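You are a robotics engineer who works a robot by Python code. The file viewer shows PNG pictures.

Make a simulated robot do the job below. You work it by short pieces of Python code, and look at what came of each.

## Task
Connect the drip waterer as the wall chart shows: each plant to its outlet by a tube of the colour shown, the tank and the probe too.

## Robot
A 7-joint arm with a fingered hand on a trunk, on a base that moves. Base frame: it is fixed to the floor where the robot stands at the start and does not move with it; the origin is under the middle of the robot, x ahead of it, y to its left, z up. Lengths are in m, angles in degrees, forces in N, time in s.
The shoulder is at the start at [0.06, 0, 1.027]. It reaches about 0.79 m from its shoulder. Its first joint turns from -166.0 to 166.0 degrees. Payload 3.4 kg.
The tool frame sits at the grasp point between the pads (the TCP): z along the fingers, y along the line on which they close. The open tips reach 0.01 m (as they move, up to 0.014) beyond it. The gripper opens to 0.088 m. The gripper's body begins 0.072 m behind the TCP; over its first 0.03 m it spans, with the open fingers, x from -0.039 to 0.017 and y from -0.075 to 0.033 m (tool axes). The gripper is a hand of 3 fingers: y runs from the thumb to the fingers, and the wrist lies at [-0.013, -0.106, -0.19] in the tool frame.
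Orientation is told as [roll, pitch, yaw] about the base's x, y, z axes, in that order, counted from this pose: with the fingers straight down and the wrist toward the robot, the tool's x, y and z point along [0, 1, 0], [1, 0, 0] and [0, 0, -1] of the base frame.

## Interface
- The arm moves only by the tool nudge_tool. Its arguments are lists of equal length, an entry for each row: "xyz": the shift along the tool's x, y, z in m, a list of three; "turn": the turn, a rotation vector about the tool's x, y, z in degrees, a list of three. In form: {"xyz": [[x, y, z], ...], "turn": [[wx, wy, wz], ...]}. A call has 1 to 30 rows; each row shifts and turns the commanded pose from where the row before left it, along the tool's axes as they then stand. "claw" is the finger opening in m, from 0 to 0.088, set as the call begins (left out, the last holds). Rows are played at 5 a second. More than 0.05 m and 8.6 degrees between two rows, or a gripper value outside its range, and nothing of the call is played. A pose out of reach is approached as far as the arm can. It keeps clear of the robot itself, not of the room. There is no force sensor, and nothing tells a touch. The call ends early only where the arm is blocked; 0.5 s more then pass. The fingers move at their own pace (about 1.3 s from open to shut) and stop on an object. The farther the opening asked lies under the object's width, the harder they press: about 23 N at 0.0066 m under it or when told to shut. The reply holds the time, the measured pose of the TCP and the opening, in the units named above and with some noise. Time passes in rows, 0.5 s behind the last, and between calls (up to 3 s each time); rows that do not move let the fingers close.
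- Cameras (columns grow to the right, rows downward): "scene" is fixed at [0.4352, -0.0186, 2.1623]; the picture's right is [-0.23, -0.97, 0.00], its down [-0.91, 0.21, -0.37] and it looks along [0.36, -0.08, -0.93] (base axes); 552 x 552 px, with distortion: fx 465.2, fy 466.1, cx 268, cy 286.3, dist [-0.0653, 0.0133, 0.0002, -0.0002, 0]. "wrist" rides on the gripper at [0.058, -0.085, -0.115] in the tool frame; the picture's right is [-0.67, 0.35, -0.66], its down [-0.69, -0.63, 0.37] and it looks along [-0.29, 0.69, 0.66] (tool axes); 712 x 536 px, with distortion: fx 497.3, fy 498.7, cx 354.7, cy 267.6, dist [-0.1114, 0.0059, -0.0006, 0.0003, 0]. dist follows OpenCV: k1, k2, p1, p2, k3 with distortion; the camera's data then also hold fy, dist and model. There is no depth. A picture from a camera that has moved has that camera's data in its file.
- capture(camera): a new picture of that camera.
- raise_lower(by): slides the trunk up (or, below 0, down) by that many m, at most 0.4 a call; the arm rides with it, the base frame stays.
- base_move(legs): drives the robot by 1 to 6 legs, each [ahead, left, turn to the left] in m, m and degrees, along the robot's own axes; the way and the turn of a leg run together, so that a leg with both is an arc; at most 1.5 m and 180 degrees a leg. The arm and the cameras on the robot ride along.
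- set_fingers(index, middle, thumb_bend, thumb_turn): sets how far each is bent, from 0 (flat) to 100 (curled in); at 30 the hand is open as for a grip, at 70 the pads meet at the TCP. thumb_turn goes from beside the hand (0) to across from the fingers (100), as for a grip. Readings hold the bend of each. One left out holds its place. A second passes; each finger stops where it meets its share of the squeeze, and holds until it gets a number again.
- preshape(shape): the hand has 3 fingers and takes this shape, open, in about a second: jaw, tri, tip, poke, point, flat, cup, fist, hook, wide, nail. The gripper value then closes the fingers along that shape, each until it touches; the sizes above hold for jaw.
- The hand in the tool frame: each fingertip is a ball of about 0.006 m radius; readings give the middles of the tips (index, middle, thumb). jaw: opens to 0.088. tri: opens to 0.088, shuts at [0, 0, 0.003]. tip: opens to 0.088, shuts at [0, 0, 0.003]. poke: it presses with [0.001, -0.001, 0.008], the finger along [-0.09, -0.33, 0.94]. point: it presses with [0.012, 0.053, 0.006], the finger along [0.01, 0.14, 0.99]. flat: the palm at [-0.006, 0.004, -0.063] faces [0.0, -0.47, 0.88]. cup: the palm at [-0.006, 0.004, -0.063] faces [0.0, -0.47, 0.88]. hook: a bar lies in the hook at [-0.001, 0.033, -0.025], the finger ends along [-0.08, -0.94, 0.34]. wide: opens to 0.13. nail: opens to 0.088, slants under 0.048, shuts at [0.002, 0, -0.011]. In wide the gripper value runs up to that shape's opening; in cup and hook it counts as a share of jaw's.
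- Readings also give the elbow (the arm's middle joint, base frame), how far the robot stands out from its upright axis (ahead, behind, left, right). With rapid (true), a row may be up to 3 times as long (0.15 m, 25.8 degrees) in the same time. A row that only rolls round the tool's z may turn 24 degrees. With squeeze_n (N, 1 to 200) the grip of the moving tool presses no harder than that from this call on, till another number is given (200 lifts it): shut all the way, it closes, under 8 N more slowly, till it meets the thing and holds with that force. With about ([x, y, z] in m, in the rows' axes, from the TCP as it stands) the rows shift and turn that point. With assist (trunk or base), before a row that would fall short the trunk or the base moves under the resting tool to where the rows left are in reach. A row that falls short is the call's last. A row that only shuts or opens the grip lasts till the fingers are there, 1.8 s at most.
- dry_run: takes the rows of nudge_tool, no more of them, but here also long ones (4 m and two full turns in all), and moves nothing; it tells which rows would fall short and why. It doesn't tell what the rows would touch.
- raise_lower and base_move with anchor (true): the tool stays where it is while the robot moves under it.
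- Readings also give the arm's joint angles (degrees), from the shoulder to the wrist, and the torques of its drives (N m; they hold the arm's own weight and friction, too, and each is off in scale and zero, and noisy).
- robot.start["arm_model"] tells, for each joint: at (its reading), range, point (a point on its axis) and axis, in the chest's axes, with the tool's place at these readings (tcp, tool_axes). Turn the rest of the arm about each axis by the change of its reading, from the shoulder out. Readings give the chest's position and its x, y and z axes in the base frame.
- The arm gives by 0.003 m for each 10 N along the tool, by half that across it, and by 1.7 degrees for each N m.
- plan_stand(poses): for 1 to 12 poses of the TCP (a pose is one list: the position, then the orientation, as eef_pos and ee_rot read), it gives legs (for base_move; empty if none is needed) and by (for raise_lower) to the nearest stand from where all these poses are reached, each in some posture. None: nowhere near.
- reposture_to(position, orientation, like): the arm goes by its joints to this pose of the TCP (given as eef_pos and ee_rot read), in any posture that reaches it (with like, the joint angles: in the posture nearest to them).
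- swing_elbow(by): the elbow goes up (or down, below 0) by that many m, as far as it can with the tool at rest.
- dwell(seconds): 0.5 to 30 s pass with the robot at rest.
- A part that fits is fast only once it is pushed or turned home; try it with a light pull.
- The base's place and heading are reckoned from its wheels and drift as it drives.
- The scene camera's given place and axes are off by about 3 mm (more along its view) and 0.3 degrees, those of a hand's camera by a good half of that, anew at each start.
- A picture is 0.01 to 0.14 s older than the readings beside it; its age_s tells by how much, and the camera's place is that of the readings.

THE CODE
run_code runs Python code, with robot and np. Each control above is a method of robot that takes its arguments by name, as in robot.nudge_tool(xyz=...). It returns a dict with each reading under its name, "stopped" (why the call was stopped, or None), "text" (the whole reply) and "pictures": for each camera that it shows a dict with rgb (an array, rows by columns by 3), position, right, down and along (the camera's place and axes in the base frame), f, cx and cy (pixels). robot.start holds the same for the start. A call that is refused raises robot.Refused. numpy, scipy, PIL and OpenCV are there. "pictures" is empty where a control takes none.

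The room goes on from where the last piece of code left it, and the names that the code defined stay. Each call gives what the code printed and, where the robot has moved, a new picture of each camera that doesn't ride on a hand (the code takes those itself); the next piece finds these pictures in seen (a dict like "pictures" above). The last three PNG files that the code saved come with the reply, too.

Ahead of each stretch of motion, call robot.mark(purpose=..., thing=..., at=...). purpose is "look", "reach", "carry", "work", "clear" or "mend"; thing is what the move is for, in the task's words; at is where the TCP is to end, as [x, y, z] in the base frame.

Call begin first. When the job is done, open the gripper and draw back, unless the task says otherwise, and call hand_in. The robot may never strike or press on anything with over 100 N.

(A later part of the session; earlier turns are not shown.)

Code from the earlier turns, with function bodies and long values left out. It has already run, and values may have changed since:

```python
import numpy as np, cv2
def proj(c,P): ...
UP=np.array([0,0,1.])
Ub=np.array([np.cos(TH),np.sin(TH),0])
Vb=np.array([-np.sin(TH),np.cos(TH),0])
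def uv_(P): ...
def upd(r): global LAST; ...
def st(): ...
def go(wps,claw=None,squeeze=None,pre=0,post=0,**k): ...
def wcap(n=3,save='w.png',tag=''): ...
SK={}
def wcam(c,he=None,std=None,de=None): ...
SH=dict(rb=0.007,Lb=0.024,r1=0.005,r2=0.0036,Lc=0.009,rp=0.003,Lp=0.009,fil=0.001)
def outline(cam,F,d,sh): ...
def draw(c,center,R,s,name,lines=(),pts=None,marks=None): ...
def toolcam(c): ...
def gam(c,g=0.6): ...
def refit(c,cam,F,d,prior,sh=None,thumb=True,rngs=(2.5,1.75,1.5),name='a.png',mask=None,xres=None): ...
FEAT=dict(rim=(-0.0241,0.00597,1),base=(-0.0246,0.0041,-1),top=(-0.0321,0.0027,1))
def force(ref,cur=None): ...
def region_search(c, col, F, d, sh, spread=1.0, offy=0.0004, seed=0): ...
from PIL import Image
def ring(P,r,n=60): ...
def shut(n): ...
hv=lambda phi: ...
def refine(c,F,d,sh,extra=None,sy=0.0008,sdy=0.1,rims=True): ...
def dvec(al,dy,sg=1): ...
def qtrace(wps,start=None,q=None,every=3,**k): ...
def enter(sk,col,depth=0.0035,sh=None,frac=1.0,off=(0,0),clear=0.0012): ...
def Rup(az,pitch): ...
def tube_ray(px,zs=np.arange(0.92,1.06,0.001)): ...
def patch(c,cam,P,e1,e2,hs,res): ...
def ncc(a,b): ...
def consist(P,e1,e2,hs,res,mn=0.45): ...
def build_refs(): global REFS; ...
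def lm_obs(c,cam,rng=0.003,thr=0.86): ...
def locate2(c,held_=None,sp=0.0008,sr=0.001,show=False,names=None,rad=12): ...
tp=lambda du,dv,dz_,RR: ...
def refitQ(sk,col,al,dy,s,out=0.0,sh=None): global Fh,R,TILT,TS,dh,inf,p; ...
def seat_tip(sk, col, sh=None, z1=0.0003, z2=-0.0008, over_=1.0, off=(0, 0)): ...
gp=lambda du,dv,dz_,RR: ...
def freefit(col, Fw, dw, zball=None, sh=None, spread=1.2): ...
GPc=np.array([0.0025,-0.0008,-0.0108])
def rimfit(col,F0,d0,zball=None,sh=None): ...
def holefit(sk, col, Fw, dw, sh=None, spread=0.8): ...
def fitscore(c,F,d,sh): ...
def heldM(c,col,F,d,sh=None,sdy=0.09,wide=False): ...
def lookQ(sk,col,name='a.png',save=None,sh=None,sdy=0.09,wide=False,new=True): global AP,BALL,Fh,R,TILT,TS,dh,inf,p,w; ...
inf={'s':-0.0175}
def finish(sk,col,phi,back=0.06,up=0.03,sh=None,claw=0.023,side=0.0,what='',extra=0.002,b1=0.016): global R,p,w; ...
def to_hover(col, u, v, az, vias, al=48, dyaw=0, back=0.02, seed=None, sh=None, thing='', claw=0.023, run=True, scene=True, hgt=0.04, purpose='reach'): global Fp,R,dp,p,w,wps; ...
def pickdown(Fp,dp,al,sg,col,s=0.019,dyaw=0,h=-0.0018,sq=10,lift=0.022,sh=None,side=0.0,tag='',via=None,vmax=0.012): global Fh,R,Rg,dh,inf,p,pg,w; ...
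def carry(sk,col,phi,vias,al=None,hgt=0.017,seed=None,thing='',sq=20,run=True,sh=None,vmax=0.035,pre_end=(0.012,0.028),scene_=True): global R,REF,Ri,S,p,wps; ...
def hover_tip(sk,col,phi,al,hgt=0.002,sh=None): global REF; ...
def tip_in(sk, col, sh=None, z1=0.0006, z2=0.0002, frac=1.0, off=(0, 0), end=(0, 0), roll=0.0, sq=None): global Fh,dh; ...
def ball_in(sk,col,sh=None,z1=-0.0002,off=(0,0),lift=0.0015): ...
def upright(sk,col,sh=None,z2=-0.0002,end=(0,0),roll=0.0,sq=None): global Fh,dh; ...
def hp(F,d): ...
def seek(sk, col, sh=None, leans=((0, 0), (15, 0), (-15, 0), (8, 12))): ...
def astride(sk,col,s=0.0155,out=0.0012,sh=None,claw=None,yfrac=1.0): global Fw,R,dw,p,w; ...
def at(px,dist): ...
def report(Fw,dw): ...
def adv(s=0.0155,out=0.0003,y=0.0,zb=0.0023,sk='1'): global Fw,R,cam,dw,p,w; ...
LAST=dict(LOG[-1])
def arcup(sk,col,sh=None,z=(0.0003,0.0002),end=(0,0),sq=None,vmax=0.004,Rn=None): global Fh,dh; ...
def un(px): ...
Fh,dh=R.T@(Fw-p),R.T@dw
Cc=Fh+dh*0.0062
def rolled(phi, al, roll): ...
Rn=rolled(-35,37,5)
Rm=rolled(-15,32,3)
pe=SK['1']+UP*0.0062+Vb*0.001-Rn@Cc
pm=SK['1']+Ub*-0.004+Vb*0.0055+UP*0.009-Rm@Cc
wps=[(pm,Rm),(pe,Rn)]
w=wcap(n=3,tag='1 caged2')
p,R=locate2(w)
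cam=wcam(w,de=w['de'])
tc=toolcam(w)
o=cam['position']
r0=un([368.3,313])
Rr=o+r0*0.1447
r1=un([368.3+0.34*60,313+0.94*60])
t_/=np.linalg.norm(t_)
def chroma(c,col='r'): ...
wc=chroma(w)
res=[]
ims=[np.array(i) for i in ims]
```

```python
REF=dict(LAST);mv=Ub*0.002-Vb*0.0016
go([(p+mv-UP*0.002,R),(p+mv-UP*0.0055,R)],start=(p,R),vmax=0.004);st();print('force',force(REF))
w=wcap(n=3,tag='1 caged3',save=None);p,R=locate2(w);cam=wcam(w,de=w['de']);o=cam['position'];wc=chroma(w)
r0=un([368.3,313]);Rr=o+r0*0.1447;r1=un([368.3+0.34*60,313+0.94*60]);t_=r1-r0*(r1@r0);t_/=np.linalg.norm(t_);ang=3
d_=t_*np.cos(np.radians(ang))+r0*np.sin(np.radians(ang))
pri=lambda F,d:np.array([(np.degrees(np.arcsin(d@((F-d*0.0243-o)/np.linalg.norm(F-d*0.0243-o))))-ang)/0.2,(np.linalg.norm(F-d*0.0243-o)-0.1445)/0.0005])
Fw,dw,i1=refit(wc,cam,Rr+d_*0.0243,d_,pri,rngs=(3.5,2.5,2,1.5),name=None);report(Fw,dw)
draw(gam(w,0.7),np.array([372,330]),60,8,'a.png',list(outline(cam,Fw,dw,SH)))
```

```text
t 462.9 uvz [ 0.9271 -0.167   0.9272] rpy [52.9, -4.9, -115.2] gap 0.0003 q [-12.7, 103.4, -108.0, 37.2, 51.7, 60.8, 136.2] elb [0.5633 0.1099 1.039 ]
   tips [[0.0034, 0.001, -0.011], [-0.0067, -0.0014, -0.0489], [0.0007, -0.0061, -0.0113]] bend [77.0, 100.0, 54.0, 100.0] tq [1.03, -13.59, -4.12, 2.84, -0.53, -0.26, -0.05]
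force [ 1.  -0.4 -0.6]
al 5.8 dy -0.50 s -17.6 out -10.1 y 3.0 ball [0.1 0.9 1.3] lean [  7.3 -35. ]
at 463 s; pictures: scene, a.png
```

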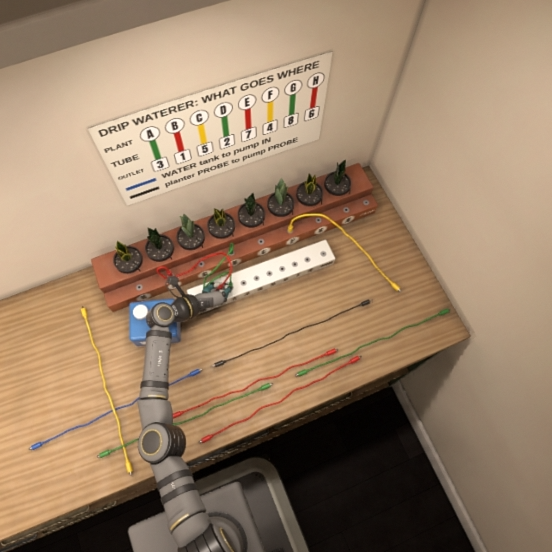

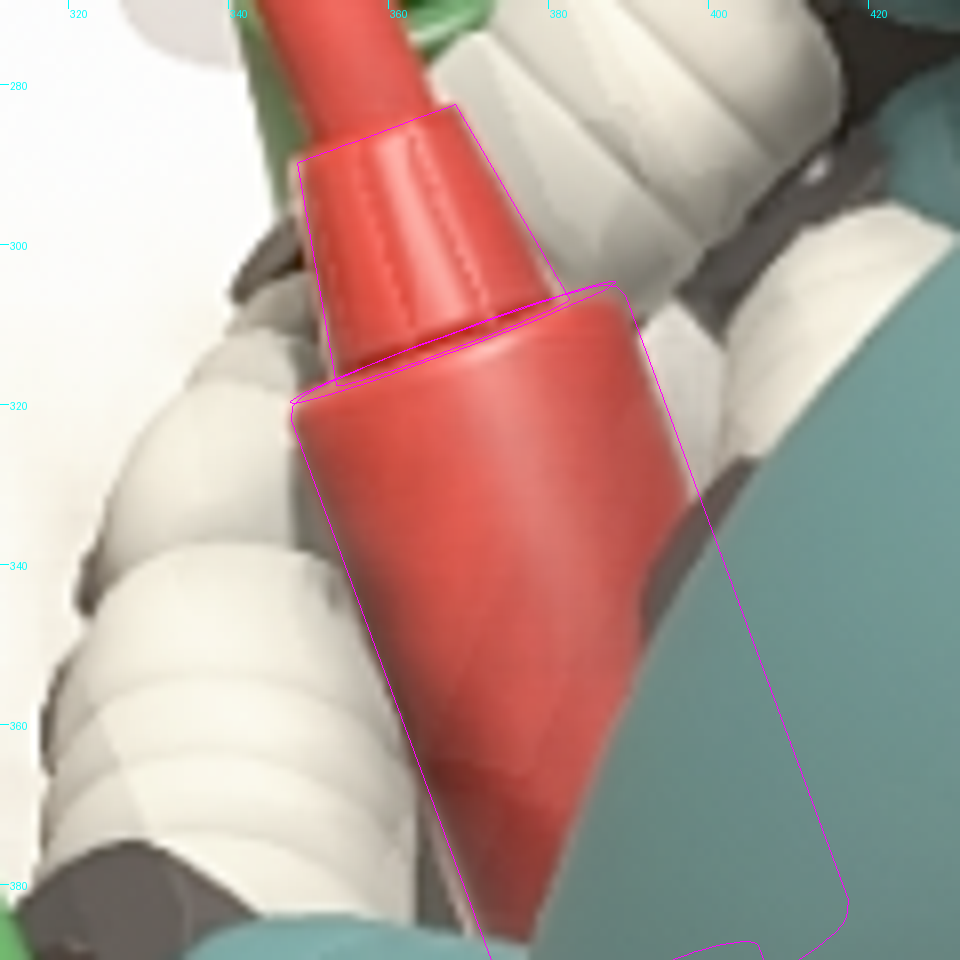

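```python
Rn=rolled(-36,38,0);pn=p+Ub*-0.0022+Vb*0.004+UP*0.0022
go([(pn,Rn)],start=(p,R),vmax=0.003,wmax=2.5,claw=0.017,pre=0,post=1);st()
w=wcap(n=1,save=None);w=wcap(n=3,tag='1 uncaged');p,R=locate2(w);cam=wcam(w,de=w['de'])
draw(gam(w,0.7),np.array([350,340]),70,7,'a.png',[proj(cam,ring(SK['1'],0.009)),proj(cam,ring(SK['1'],0.0033))])
```

```text
t 464.6 uvz [ 0.9241 -0.1631  0.93  ] rpy [52.3, -0.2, -116.5] gap 0.0208 q [-14.0, 101.7, -105.7, 39.6, 53.9, 61.0, 135.9] elb [0.5622 0.1116 1.0433]
   tips [[0.0019, 0.0175, -0.0096], [-0.0082, -0.0033, -0.0403], [0.0018, -0.0158, -0.0107]] bend [71.0, 93.0, 50.0, 100.0] tq [1.2, -13.56, -4.53, 2.53, -0.47, -0.44, -0.06]
at 465 s; pictures: scene, w.png, a.png
```

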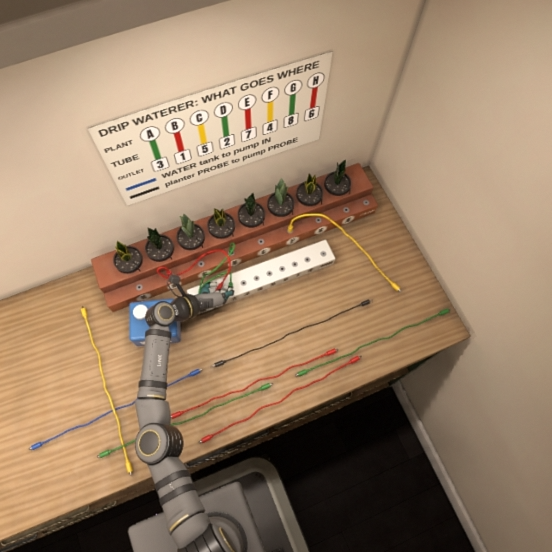

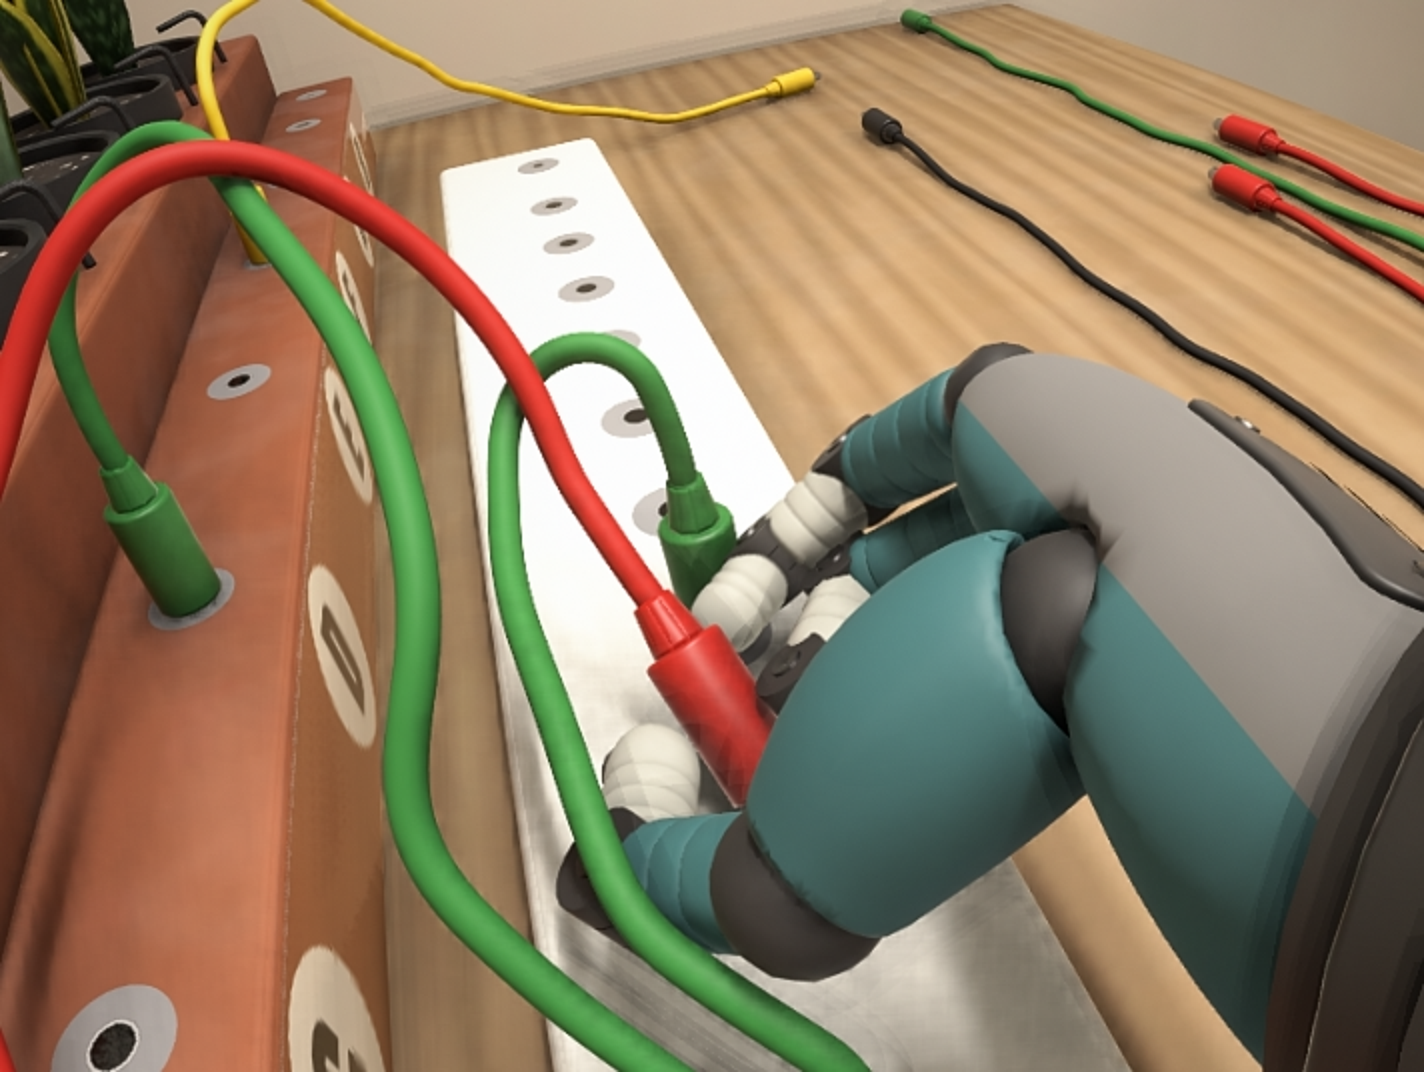

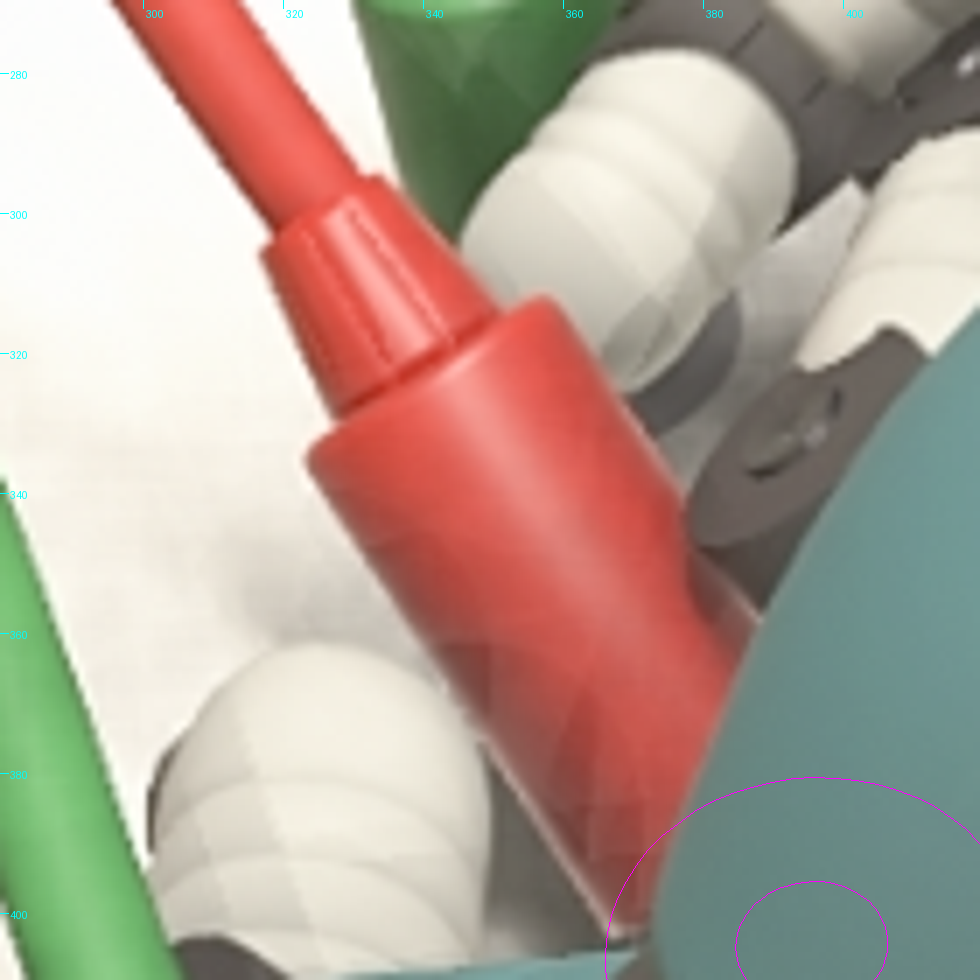

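```python
o=cam['position']
def guess(px_rear,dir_px,dist,ang):
    r0=un(px_rear);Rr=o+r0*dist;r1=un(np.array(px_rear)+np.array(dir_px));t_=r1-r0*(r1@r0);t_/=np.linalg.norm(t_);d_=t_*np.cos(np.radians(ang))+r0*np.sin(np.radians(ang));return Rr+d_*0.0243,d_
for zb in (None,0.001,0.0023):
    F0,d0=guess([340.5,323],[33,50],0.0129*497/41.6,3)
    F1,d1,i1=refit(w,cam,F0,d0,lambda F,d:np.array([((F+d*0.0062)[2]-SK['1'][2]-zb)/0.0004 if zb else 0]),rngs=(3,2,1.5));report(F1,d1);print(i1['n'],i1['med'],i1['sd'])
    if zb==0.001: Fw,dw=F1,d1
```

```text
al -2.8 dy -0.34 s -18.6 out 1.1 y 4.1 ball [ 0.5 -0.7 -1.8] lean [ 16.7 -36.5]
62 0.19 [0.07 0.57 0.65 0.57 4.97]
al -7.1 dy -0.40 s -18.3 out -0.2 y 2.9 ball [0.6 2.2 1.1] lean [ 16.7 -40.1]
54 0.16 [0.07 0.42 0.44 0.24 2.02]
al -10.1 dy -0.43 s -18.3 out -0.3 y 2.8 ball [0.7 3.4 2.2] lean [ 16.5 -42.5]
58 0.15 [0.06 0.39 0.4  0.22 1.79]
at 465 s; pictures: a.png
```

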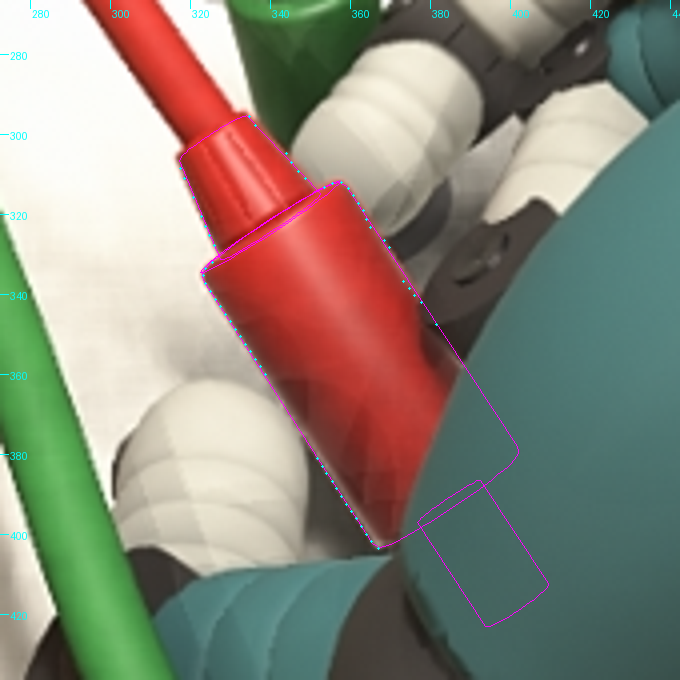

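```python
shut(7);st()
dh=dvec(-3,-0.17,-1);Fh=GPc+dh*0.018
lookQ('1','r',sdy=0.15);REF=dict(LAST)
```

```text
t 466.1 uvz [ 0.9244 -0.1631  0.9298] rpy [52.2, -0.1, -116.5] gap 0.0074 q [-13.9, 101.7, -105.7, 39.5, 53.9, 61.0, 135.9] elb [0.5622 0.1116 1.0433]
   tips [[0.0034, 0.008, -0.0097], [-0.0073, -0.0033, -0.0435], [0.0018, -0.0131, -0.0122]] bend [74.0, 96.0, 50.0, 100.0] tq [1.08, -14.05, -4.46, 2.56, -0.61, -0.36, -0.01]
held al 0.4 dy -0.104 s -17.2 out -3.8 n 42 med 0.15 scores [33, 30, 30, 29, 19, 0] x idx 3.4 thumb 1.8
   sd [0.2 0.1 0.2] tip-sock [-2.7  1.2 -0.7] ball [-1.5 -0.1  1.5] tilt [-25.3  26. ] axis at pinch [  8.5 -10.4  20. ] t 466.1
at 466 s; pictures: scene, a.png
```

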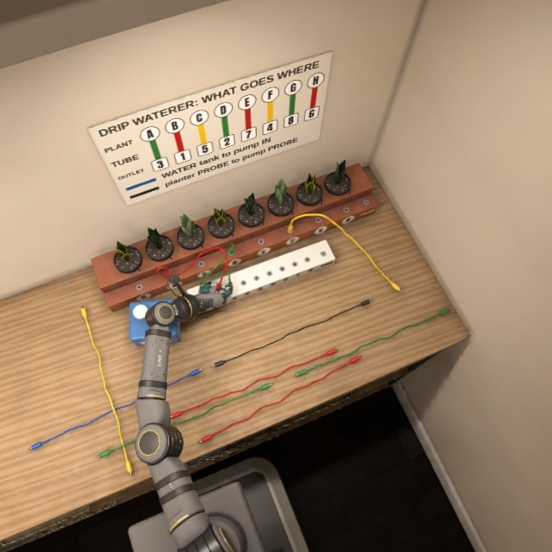

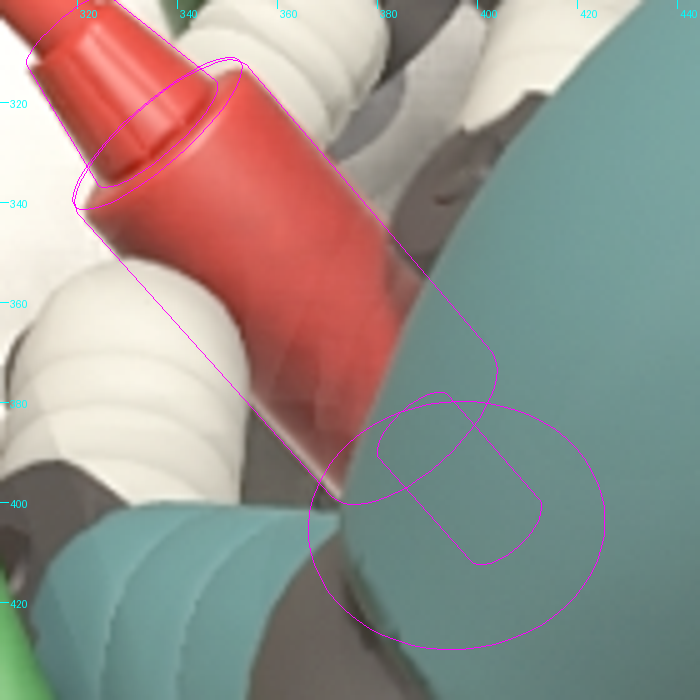

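```python
n=np.array([0,0,1.]);go([(p-R@n*0.0038,R)],start=(p,R),vmax=0.003,claw=0.0125,pre=2,post=1);st()
Fw,dw=p+R@Fh,R@dh
w=wcap(n=1,save=None);w=wcap(n=3,tag='1 loose',save=None);p,R=locate2(w);cam=wcam(w,de=w['de']);tc=toolcam(w)
F1,d1=region_search(w,'r',R.T@(Fw-p),R.T@dw,SH,1.2,offy=0.002)
Fw,dw,i1=refit(w,cam,p+R@F1,R@d1,lambda F,d:np.r_[((F+d*0.0062)[2]-SK['1'][2]-0.001)/0.001,(F+d*0.0062-SK['1'])[:2]/0.0015],rngs=(3,2,1.5));report(Fw,dw);print(i1['n'],i1['med'],i1['sd'])
```

```text
t 468.1 uvz [ 0.9214 -0.163   0.9329] rpy [52.2, -0.1, -116.5] gap 0.0142 q [-15.7, 101.8, -105.1, 42.6, 54.2, 60.2, 134.4] elb [0.5632 0.1214 1.0462]
   tips [[0.0026, 0.0137, -0.0095], [-0.0069, -0.0029, -0.0392], [0.0018, -0.0131, -0.0122]] bend [72.0, 93.0, 50.0, 100.0] tq [0.89, -13.69, -4.6, 2.51, -0.49, -0.22, -0.03]
al -5.3 dy -0.32 s -18.2 out 3.3 y 3.1 ball [-1.5 -0.2  0.7] lean [ 19.4 -36.5]
48 0.18 [0.08 0.32 0.31 0.33 2.58]
at 468 s; pictures: scene, a.png
```

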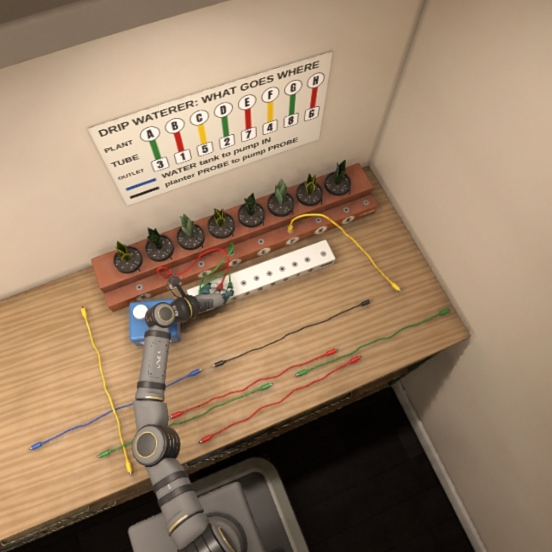

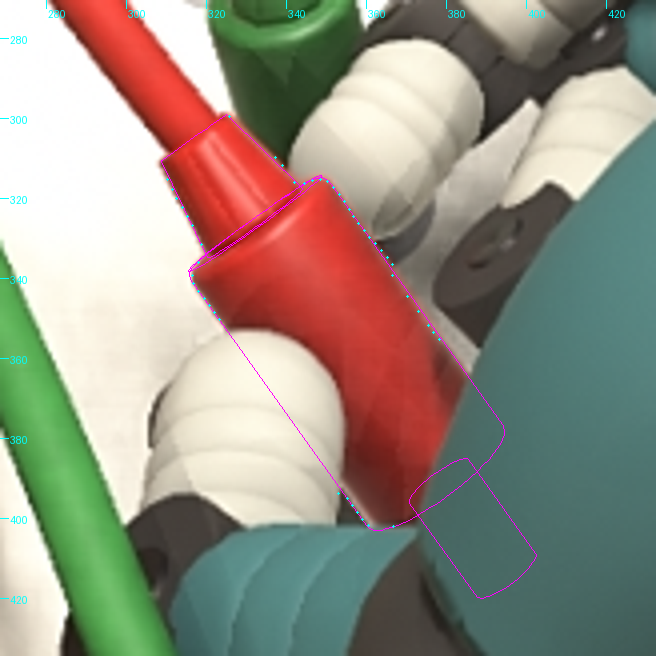

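```python
shut(7);st()
dh=dvec(-1,-0.12,-1);Fh=GPc+dh*0.018
lookQ('1','r',sdy=0.15);REF=dict(LAST)
```

```text
t 469.0 uvz [ 0.9215 -0.1627  0.933 ] rpy [52.2, -0.2, -116.4] gap 0.0101 q [-15.7, 101.8, -105.2, 42.6, 54.2, 60.3, 134.4] elb [0.5632 0.1214 1.0462]
   tips [[0.0021, 0.0095, -0.0115], [-0.0073, -0.0026, -0.043], [0.0025, -0.0108, -0.0118]] bend [74.0, 95.0, 50.0, 100.0] tq [1.33, -13.92, -4.87, 2.18, -0.49, -0.25, -0.01]
held al 4.8 dy -0.061 s -17.2 out 1.5 n 40 med 0.23 scores [29, 26, 24, 18, 18, 17] x idx 2.1 thumb 2.5
   sd [0.2 0.1 0.2] tip-sock [-3.6 -3.2 -1.7] ball [-2.5 -4.2  0.7] tilt [-23.8  21.6] axis at pinch [  7.  -12.9  20.3] t 469.0
at 469 s; pictures: scene, a.png
```

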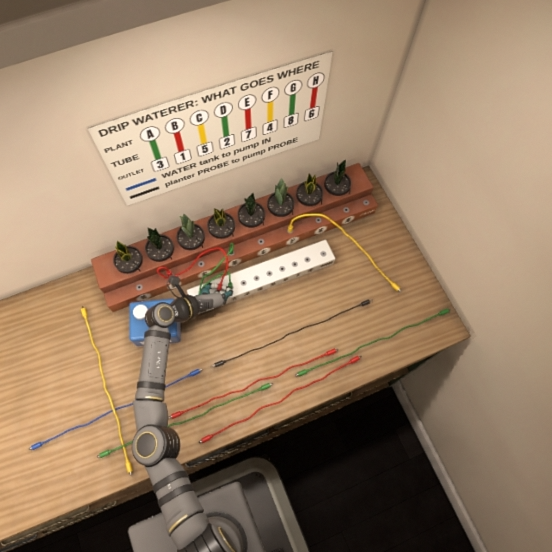

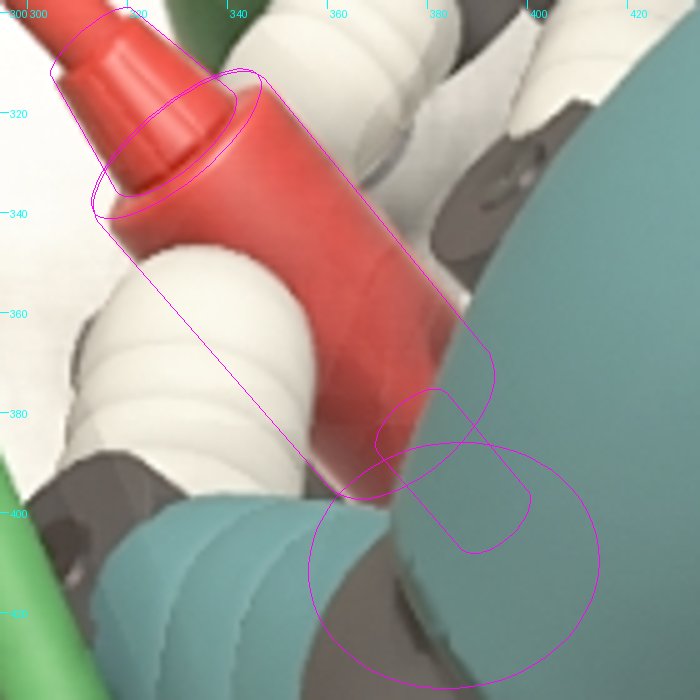

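```python
def heldfit(F0,d0,sh=None,sk='1',rngs=(3,2,1.5),show=True,cc=None):
    # plain edge fit of the pinched plug in the tool frame, its axis tied to the middle of the pinch in y
    global Fh,dh,inf,TS,TILT,AP,BALL
    sh=sh or SH;tc=toolcam(w);mid=(w['tips'][0]+w['tips'][2])/2
    pri=lambda F,d:np.array([((F+d*((mid-F)@d))[1]-mid[1]-0.0004)/0.0007])
    Fh,dh,inf=refit(cc or w,tc,F0,d0,pri,rngs=rngs,sh=sh,name='a.png' if show else None);s_=(mid-Fh)@dh;inf['s']=s_;inf['e']=(Fh+dh*s_-mid)@np.array([dh[2],0,-dh[0]])
    TS=uv_(p+R@(Fh+dh*sh['Lp'])-SK[sk]);TILT=np.degrees(np.arcsin(uv_(R@dh)[:2]));AP=uv_(p+R@(Fh+dh*inf['s'])-SK[sk]);BALL=uv_(p+R@(Fh+dh*(sh['Lp']-sh['rp']))-SK[sk])
    print('held al %.1f dy %.3f s %.1f out %.1f n %d med %.2f sc %.0f'%(np.degrees(np.arctan2(dh[2],-dh[0])),dh[1],s_*1e3,inf['e']*1e3,inf['n'],inf['med'],fitscore(w,Fh,dh,sh)),'ball',(BALL*1e3).round(1),'tilt',TILT.round(1),inf['sd'])
cam=wcam(w,de=w['de']);o=cam['position']
for ang in (0,12,6):
    F0,d0=guess([332,328.5],[38,46],0.155,ang);heldfit(R.T@(F0-p),R.T@d0)
```

```text
held al 0.9 dy -0.131 s -18.5 out 1.3 n 38 med 0.19 sc 18 ball [-3.  -1.3  0.7] tilt [-23.8  27.1] [0.31 0.68 0.74 2.59 5.92]
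held al 6.6 dy -0.034 s -18.7 out 1.6 n 40 med 0.19 sc 22 ball [-2.9 -4.7 -1. ] tilt [-23.5  19.3] [0.31 0.52 0.6  2.19 5.29]
held al 3.1 dy -0.092 s -18.6 out 1.4 n 38 med 0.19 sc 19 ball [-3.  -2.5 -0. ] tilt [-23.9  24.1] [0.28 0.63 0.69 2.25 5.22]
at 469 s; pictures: a.png
```

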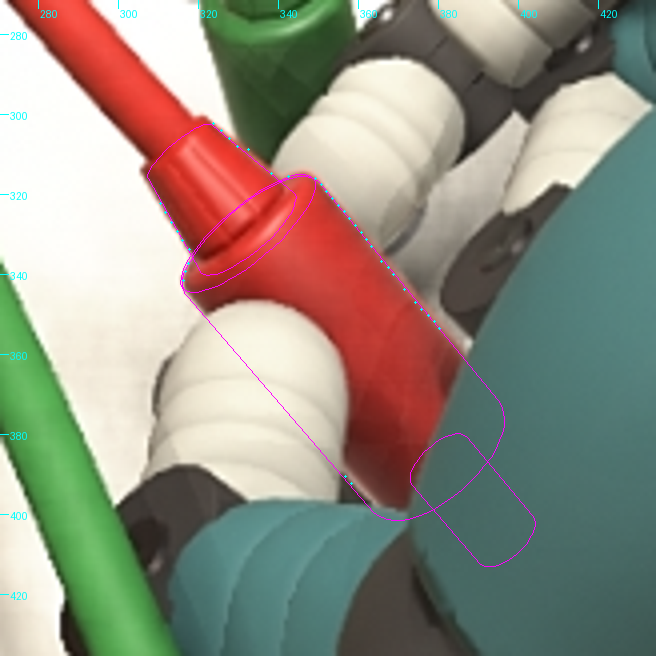

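```python
G=Fh+dh*inf['s'];dh=dvec(-0.5,-0.15,-1);Fh=G-dh*inf['s']
Rn=rolled(-16,28,3);Rm=rolled(-28,35,1.5);lev=0.0062-inf['s']
pe=SK['1']+UP*(0.0055+lev*np.cos(np.radians(16)))+hv(-16)*lev*np.sin(np.radians(16))-Rn@G
pm=(p+R@G+pe+Rn@G)/2+UP*0.002-Rm@G
wps=[(p+UP*0.003+(pm-p)*0.1,R),(pm,Rm),(pe,Rn)];qtrace(wps,start=(p,R),vmax=0.008,wmax=4)
robot.mark(purpose='mend',thing='red tube plug at outlet 1',at=list(map(float,pe)))
go(wps,start=(p,R),vmax=0.008,wmax=4,squeeze=12,claw=0.0);st()
def lookP(sk,save=None,sh=None):
    global w,p,R,cam
    w=wcap(n=2,tag=sk+' P',save=save);p,R=locate2(w);cam=wcam(w,de=w['de']);F1,d1=region_search(w,col_,Fh,dh,sh or SH,0.6);heldfit(F1,d1,sk=sk,sh=sh,rngs=(2.5,2,1.5))
col_='r';lookP('1',save='w.png')
```

```text
0 [ 0.922 -0.159  0.935] [ -16  102 -105   43   54   60  134] 0.1 cam [ 0.928 -0.057  1.052]
3 [ 0.923 -0.152  0.94 ] [ -27  104 -101   62   60   44  122] 0.0 cam [ 0.906 -0.045  1.05 ]
6 [ 0.924 -0.147  0.942] [-33 104 -94  75  68  27 110] 0.1 cam [ 0.881 -0.04   1.044]
7 [ 0.924 -0.147  0.943] [-33 104 -93  76  69  24 108] 0.0 cam [ 0.877 -0.039  1.043]
t 471.4 uvz [ 0.924  -0.1518  0.9431] rpy [61.8, -3.4, -96.5] gap 0.0087 q [-32.8, 101.8, -91.1, 75.5, 64.4, 23.0, 109.7] elb [0.5401 0.1911 1.033 ]
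   tips [[0.0034, 0.01, -0.0112], [-0.0066, -0.0018, -0.0487], [0.0017, -0.0095, -0.0122]] bend [74.0, 100.0, 50.0, 100.0] tq [1.02, -11.53, -6.64, 1.71, -0.17, -0.64, -0.02]
held al -1.2 dy 0.013 s -18.9 out 2.0 n 47 med 0.14 sc 27 ball [-4.1 -0.5  7.5] tilt [-29.1   4.4] [0.19 0.44 0.54 1.52 4.69]
at 471 s; pictures: scene, w.png, a.png
```

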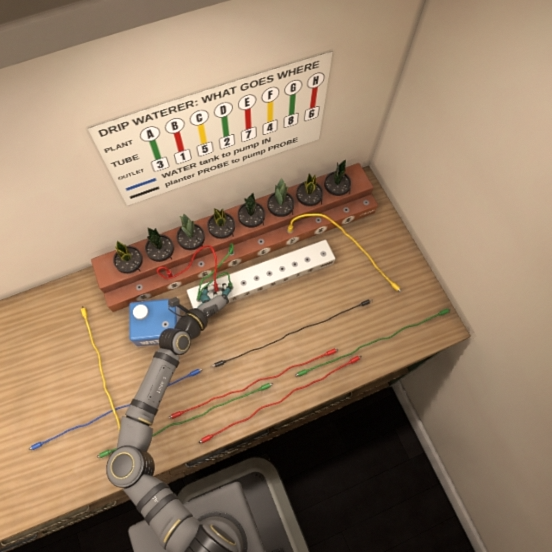

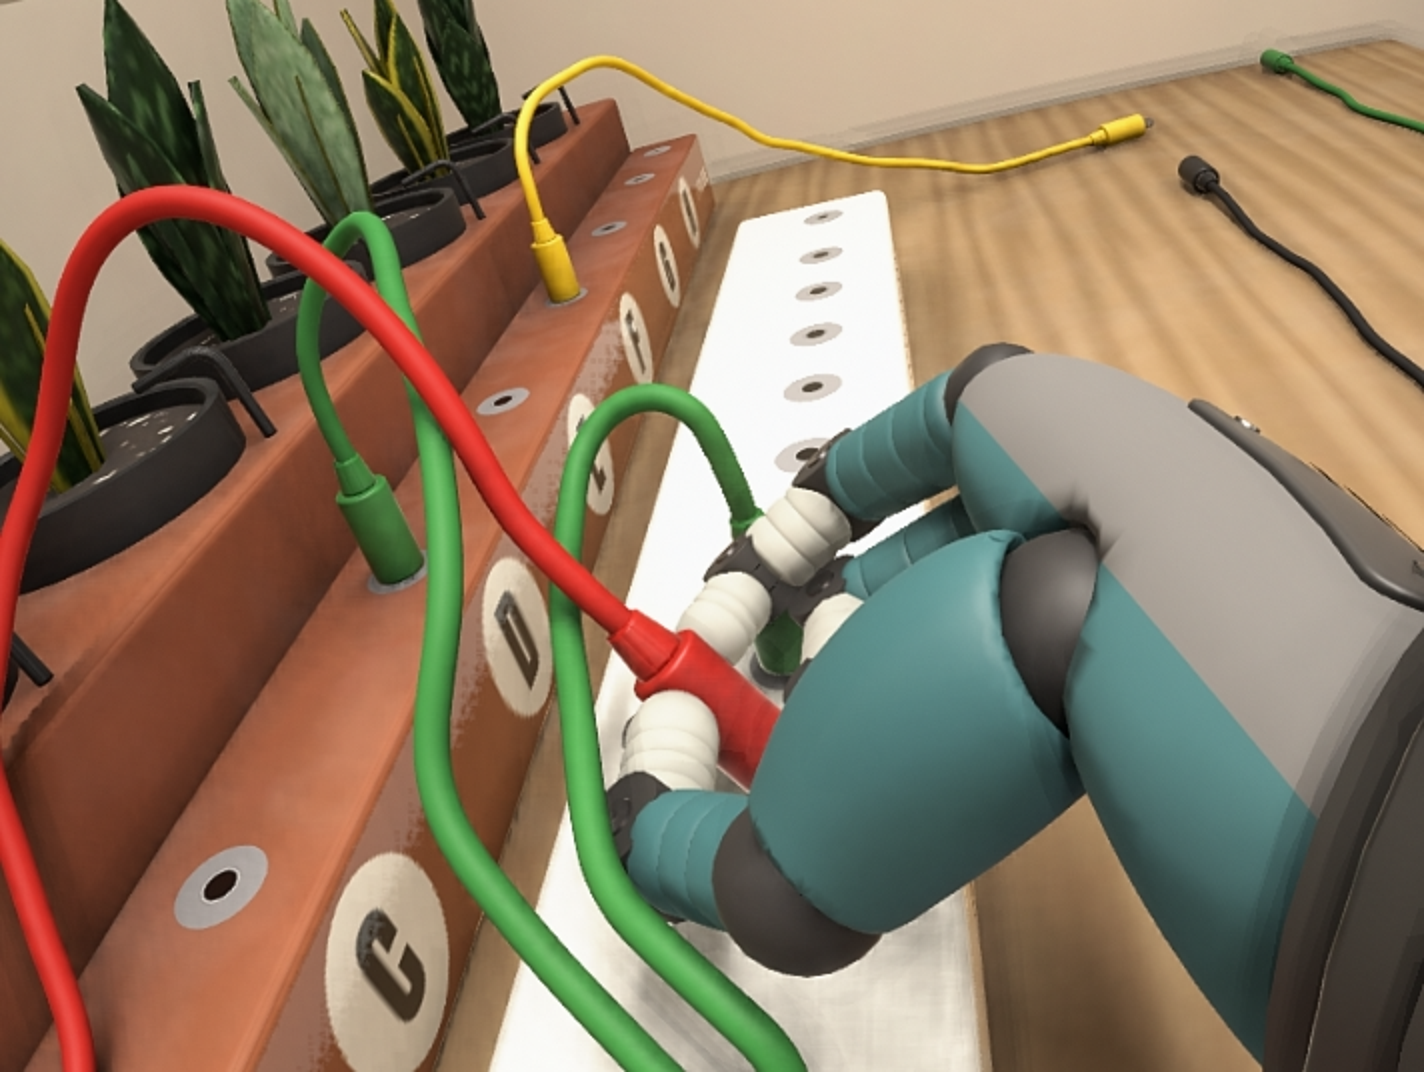

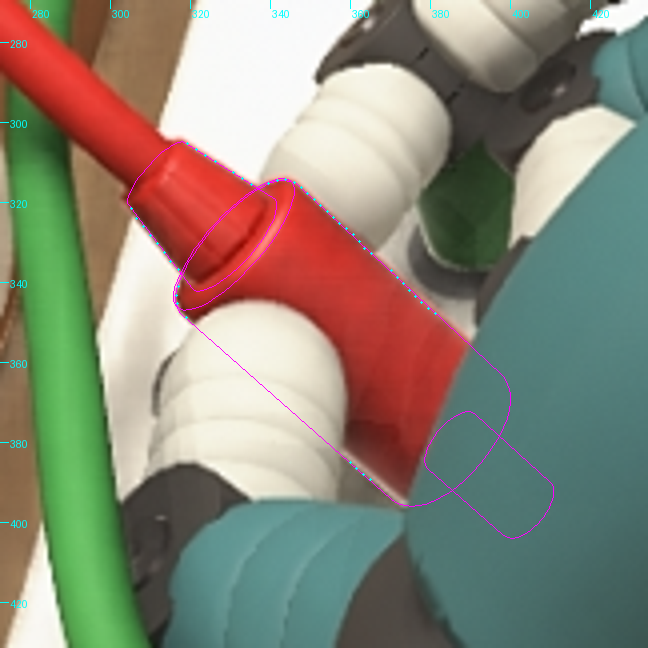

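```python
for k in range(3):
    r=upd(robot.set_fingers(middle=85.5));st()
    if LAST['bend'][1]<=87: break
G=Fh+dh*inf['s'];dh=dvec(6,-0.03,-1);Fh=G-dh*inf['s'];lookP('1')
```

```text
t 472.3 uvz [ 0.9248 -0.1492  0.9423] rpy [61.8, -3.4, -96.6] gap 0.0047 q [-32.7, 101.8, -91.0, 75.6, 64.4, 22.9, 109.6] elb [0.5378 0.1919 1.0314]
   tips [[0.0015, 0.0098, -0.0102], [-0.0078, -0.0045, -0.0422], [0.0017, -0.0095, -0.0122]] bend [74.0, 95.0, 50.0, 100.0] tq [1.07, -11.51, -6.52, 1.23, -0.18, -0.54, -0.07]
t 473.2 uvz [ 0.9248 -0.1492  0.9423] rpy [61.8, -3.4, -96.6] gap 0.0047 q [-32.7, 101.8, -91.0, 75.6, 64.4, 22.9, 109.6] elb [0.5378 0.1919 1.0314]
   tips [[0.0015, 0.0098, -0.0102], [-0.0084, -0.008, -0.0381], [0.0017, -0.0095, -0.0122]] bend [74.0, 92.0, 50.0, 100.0] tq [1.07, -11.54, -6.46, 1.42, -0.14, -0.55, -0.02]
t 474.1 uvz [ 0.9248 -0.1492  0.9423] rpy [61.8, -3.4, -96.6] gap 0.0048 q [-32.7, 101.8, -91.0, 75.6, 64.4, 22.9, 109.6] elb [0.5378 0.1919 1.0314]
   tips [[0.0015, 0.0098, -0.0102], [-0.0074, -0.0088, -0.032], [0.0017, -0.0095, -0.0122]] bend [74.0, 89.0, 50.0, 100.0] tq [1.15, -11.46, -6.61, 1.59, -0.18, -0.59, -0.02]
held al 3.1 dy -0.071 s -18.1 out 3.0 n 39 med 0.12 sc 32 ball [-1.3  0.   5.4] tilt [-23.4   7.8] [0.25 0.47 0.53 1.79 4.44]
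at 474 s; pictures: scene, a.png
```

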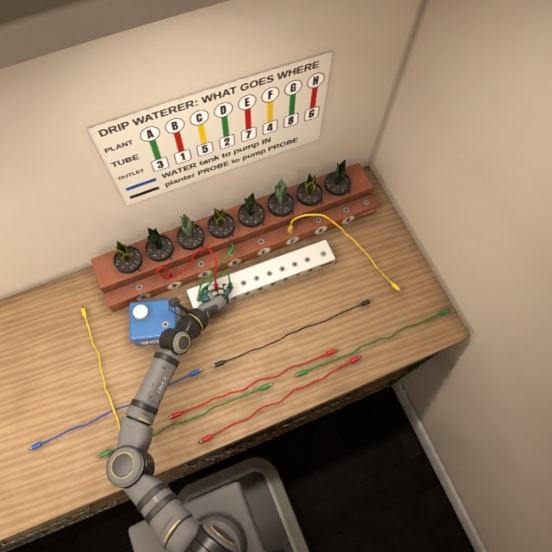

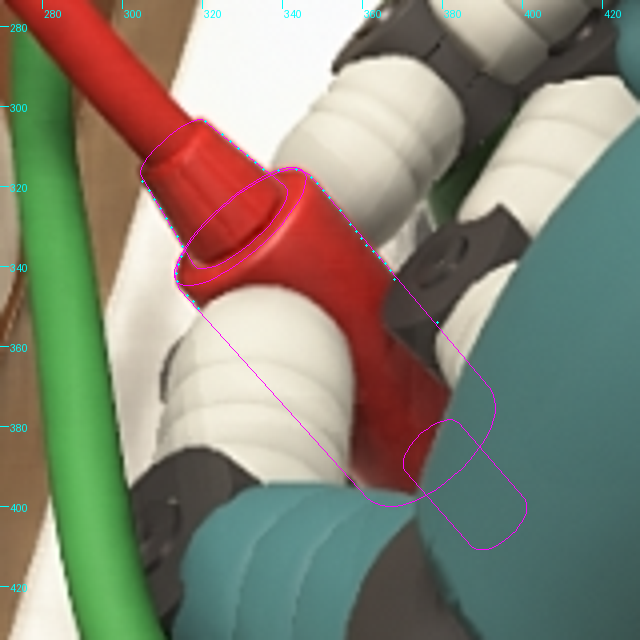

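```python
REF=dict(LAST);Cc=Fh+dh*0.0062;H=SK['1']+Ub*0.0004
go([(H+UP*0.003-R@Cc,R),(H-UP*0.0006-R@Cc,R)],start=(p,R),vmax=0.005,claw=0.0,squeeze=12);print('force',force(REF));st();lookP('1')
```

```text
force [-0.8  0.4 -0.2]
t 475.3 uvz [ 0.925  -0.1506  0.9363] rpy [61.9, -2.9, -96.4] gap 0.0076 q [-32.3, 102.2, -90.6, 75.0, 64.6, 22.4, 110.0] elb [0.5376 0.1897 1.0304]
   tips [[0.0033, 0.0104, -0.0101], [-0.0078, -0.0046, -0.0459], [0.0017, -0.0095, -0.0122]] bend [74.0, 98.0, 50.0, 100.0] tq [1.21, -11.1, -6.78, 1.31, -0.25, -0.43, 0.03]
held al -2.0 dy 0.030 s -19.1 out 2.4 n 48 med 0.11 sc 25 ball [-3.2 -2.2  1. ] tilt [-30.2   3.8] [0.25 0.38 0.46 1.43 4.63]
at 475 s; pictures: scene, a.png
```

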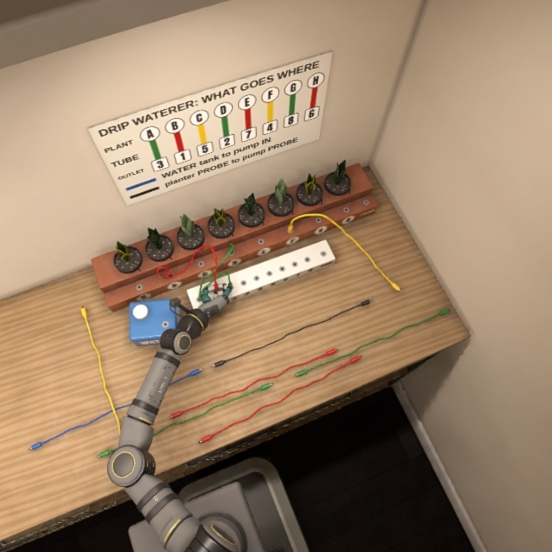

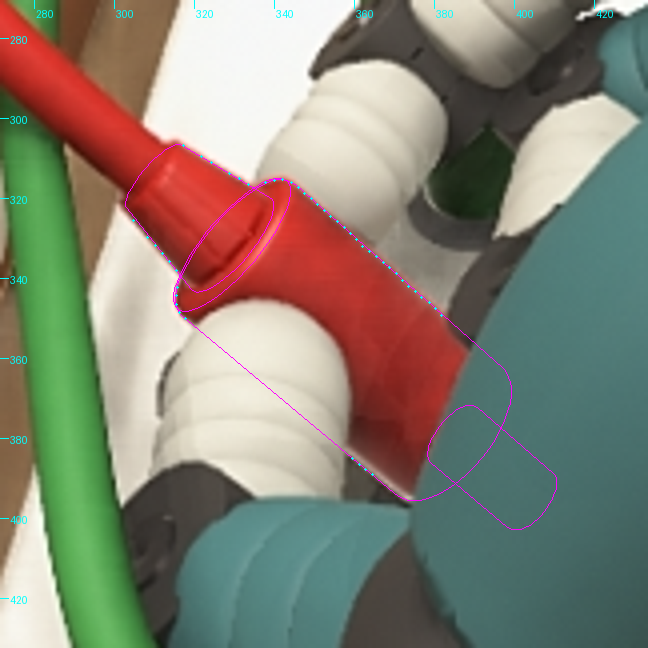

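```python
F0,d0=Fh.copy(),dh.copy();ims=[];tc=toolcam(w);mid=(w['tips'][0]+w['tips'][2])/2;oo=tc['position']
for ang in (4,8,12,16):
    pri=lambda F,d:np.array([((F+d*((mid-F)@d))[1]-mid[1]-0.0004)/0.0007,(np.degrees(np.arcsin(d@((F-d*0.0243-oo)/np.linalg.norm(F-d*0.0243-oo))))-ang)/0.2])
    F1,d1,i1=refit(w,tc,F0,d0,pri,rngs=(2.5,2,1.5),name=None);report(p+R@F1,R@d1);print('  ',ang,i1['n'],i1['med'],fitscore(w,F1,d1,SH))
    ims.append(np.array(draw(gam(w,0.6),np.array([324,326]),28,9,None,list(outline(tc,F1,d1,SH)))))
Image.fromarray(np.vstack([np.hstack(ims[:2]),np.hstack(ims[2:])])).save('a.png');print(FEAT)
F2,d2,i2=refine(w,F0,d0,SH,sy=0.0005,sdy=0.2);report(p+R@F2,R@d2);print(i2)
```

```text
al -13.8 dy -0.13 s -18.2 out 2.5 y 2.1 ball [-5.6  2.3  3.8] lean [ 35.1 -15.4]
   4 52 0.21 24.482713558502304
al -10.8 dy -0.08 s -18.4 out 2.4 y 2.1 ball [-5.1  1.1  2.9] lean [ 33.7 -12.3]
   8 44 0.13 24.76377779763359
al -7.6 dy -0.04 s -18.7 out 2.4 y 2.0 ball [-4.4 -0.2  2.1] lean [32.  -9.3]
   12 49 0.1 29.619167830990026
al -4.4 dy -0.00 s -19.0 out 2.2 y 1.9 ball [-3.7 -1.3  1.4] lean [30.2 -6.2]
   16 50 0.1 47.0708925520715
{'rim': (-0.0241, 0.00597, 1), 'base': (-0.0246, 0.0041, -1), 'top': (-0.0321, 0.0027, 1)}
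al -2.4 dy 0.02 s -18.7 out 1.7 y 1.5 ball [-3.3 -1.7  1.6] lean [29.  -4.2]
{'n': 49, 'med': 0.11, 'dl': np.float64(-0.04)}
at 475 s; pictures: a.png
```

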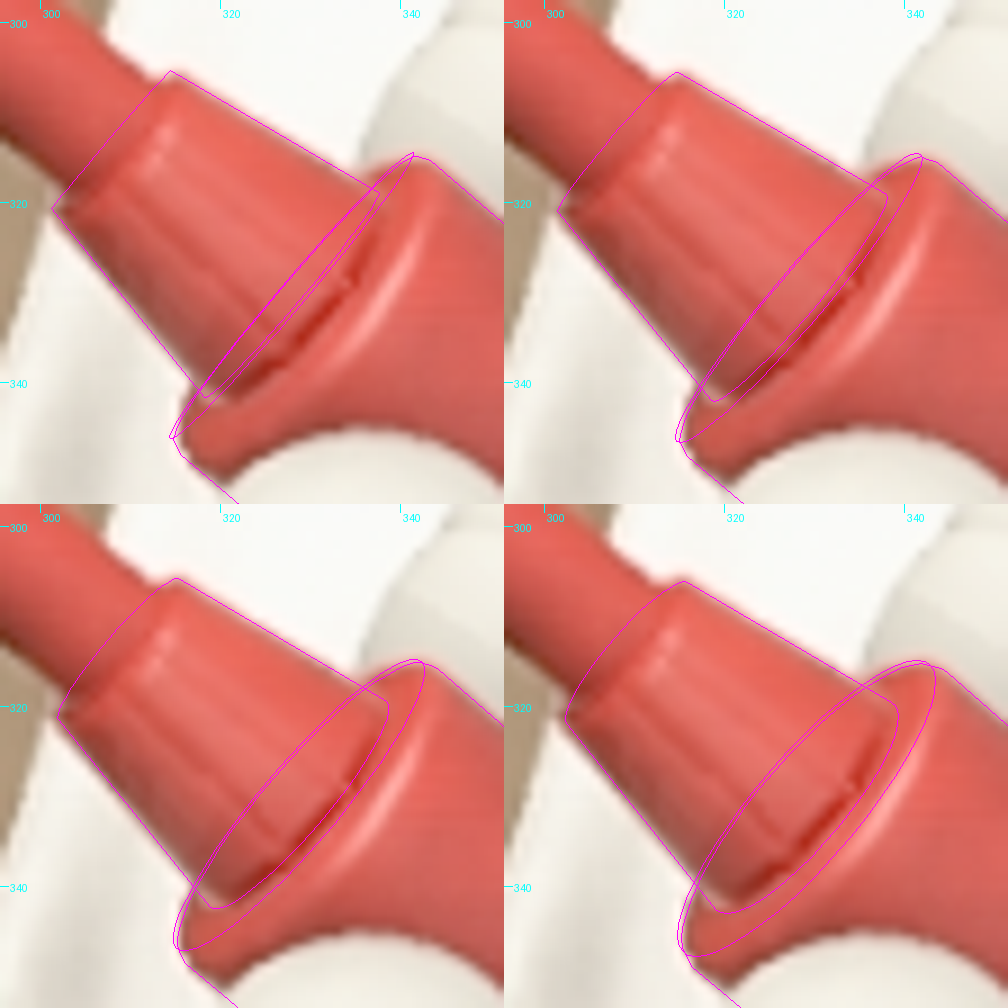

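```python
Fh,dh,_=F2,d2,0;inf['s']=(mid-Fh)@dh
mv=Ub*0.0041+Vb*0.001
go([(p+mv*0.6+UP*0.0005,R),(p+mv-UP*0.001,R),(p+mv-UP*0.0032,R)],start=(p,R),vmax=0.005);print('force',force(REF));st()
def lookR(sk,save=None,sh=None,sp=0.6):
    global w,p,R,cam,Fh,dh,BALL,TILT,AP
    sh=sh or SH;lookP(sk,save,sh);best=(fitscore(w,Fh,dh,sh),Fh,dh);mid=(w['tips'][0]+w['tips'][2])/2;F0,d0=Fh,dh
    oo=toolcam(w)['position'];Rr=F0-d0*sh['Lb'];v=(Rr-oo)/np.linalg.norm(Rr-oo);e=v-d0*(v@d0);e/=np.linalg.norm(e)
    for a in (0,-0.08,0.08):
        d1=d0+e*a;d1/=np.linalg.norm(d1)
        try:
            F2,d2,i2=refine(w,Rr+d1*sh['Lb'],d1,sh,sy=0.0006,sdy=0.2);sc=fitscore(w,F2,d2,sh)
            if sc>best[0]: best=(sc,F2,d2)
        except Exception as ex: pass
    _,Fh,dh=best;s_=(mid-Fh)@dh;inf['s']=s_;inf['e']=(Fh+dh*s_-mid)@np.array([dh[2],0,-dh[0]])
    TILT=np.degrees(np.arcsin(uv_(R@dh)[:2]));AP=uv_(p+R@(Fh+dh*s_)-SK[sk]);BALL=uv_(p+R@(Fh+dh*(sh['Lp']-sh['rp']))-SK[sk])
    print('best al %.1f dy %.3f s %.1f out %.1f sc %.0f'%(np.degrees(np.arctan2(dh[2],-dh[0])),dh[1],s_*1e3,inf['e']*1e3,best[0]),'ball',(BALL*1e3).round(1),'tilt',TILT.round(1),'pinch',(AP*1e3).round(1))
    tc=toolcam(w);draw(gam(w,0.7),proj(tc,Fh-dh*0.008),65,5,'a.png',list(outline(tc,Fh,dh,sh))+[proj(cam,ring(SK[sk],0.0033))])
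lookR('1')
```

```text
force [-2.8  2.4 -3.4]
t 476.3 uvz [ 0.931  -0.1497  0.9357] rpy [62.0, -3.0, -96.3] gap 0.0077 q [-31.6, 103.1, -91.6, 73.2, 64.0, 23.3, 111.9] elb [0.5406 0.1858 1.0254]
   tips [[0.0033, 0.0104, -0.0101], [-0.0081, -0.0029, -0.0493], [0.0017, -0.0095, -0.0122]] bend [74.0, 100.0, 50.0, 100.0] tq [0.22, -9.58, -4.54, 0.89, -0.15, 0.24, -0.06]
held al -0.5 dy 0.039 s -18.4 out 2.3 n 52 med 0.09 sc 45 ball [ 2.  -1.5 -0.2] tilt [-28.8   2.9] [0.23 0.42 0.51 1.24 3.98]
best al -1.0 dy 0.034 s -18.0 out 1.8 sc 57 ball [ 1.7 -0.8  0.4] tilt [-29.2   3.3] pinch [13.5 -2.2 21.6]
at 476 s; pictures: scene, a.png
```

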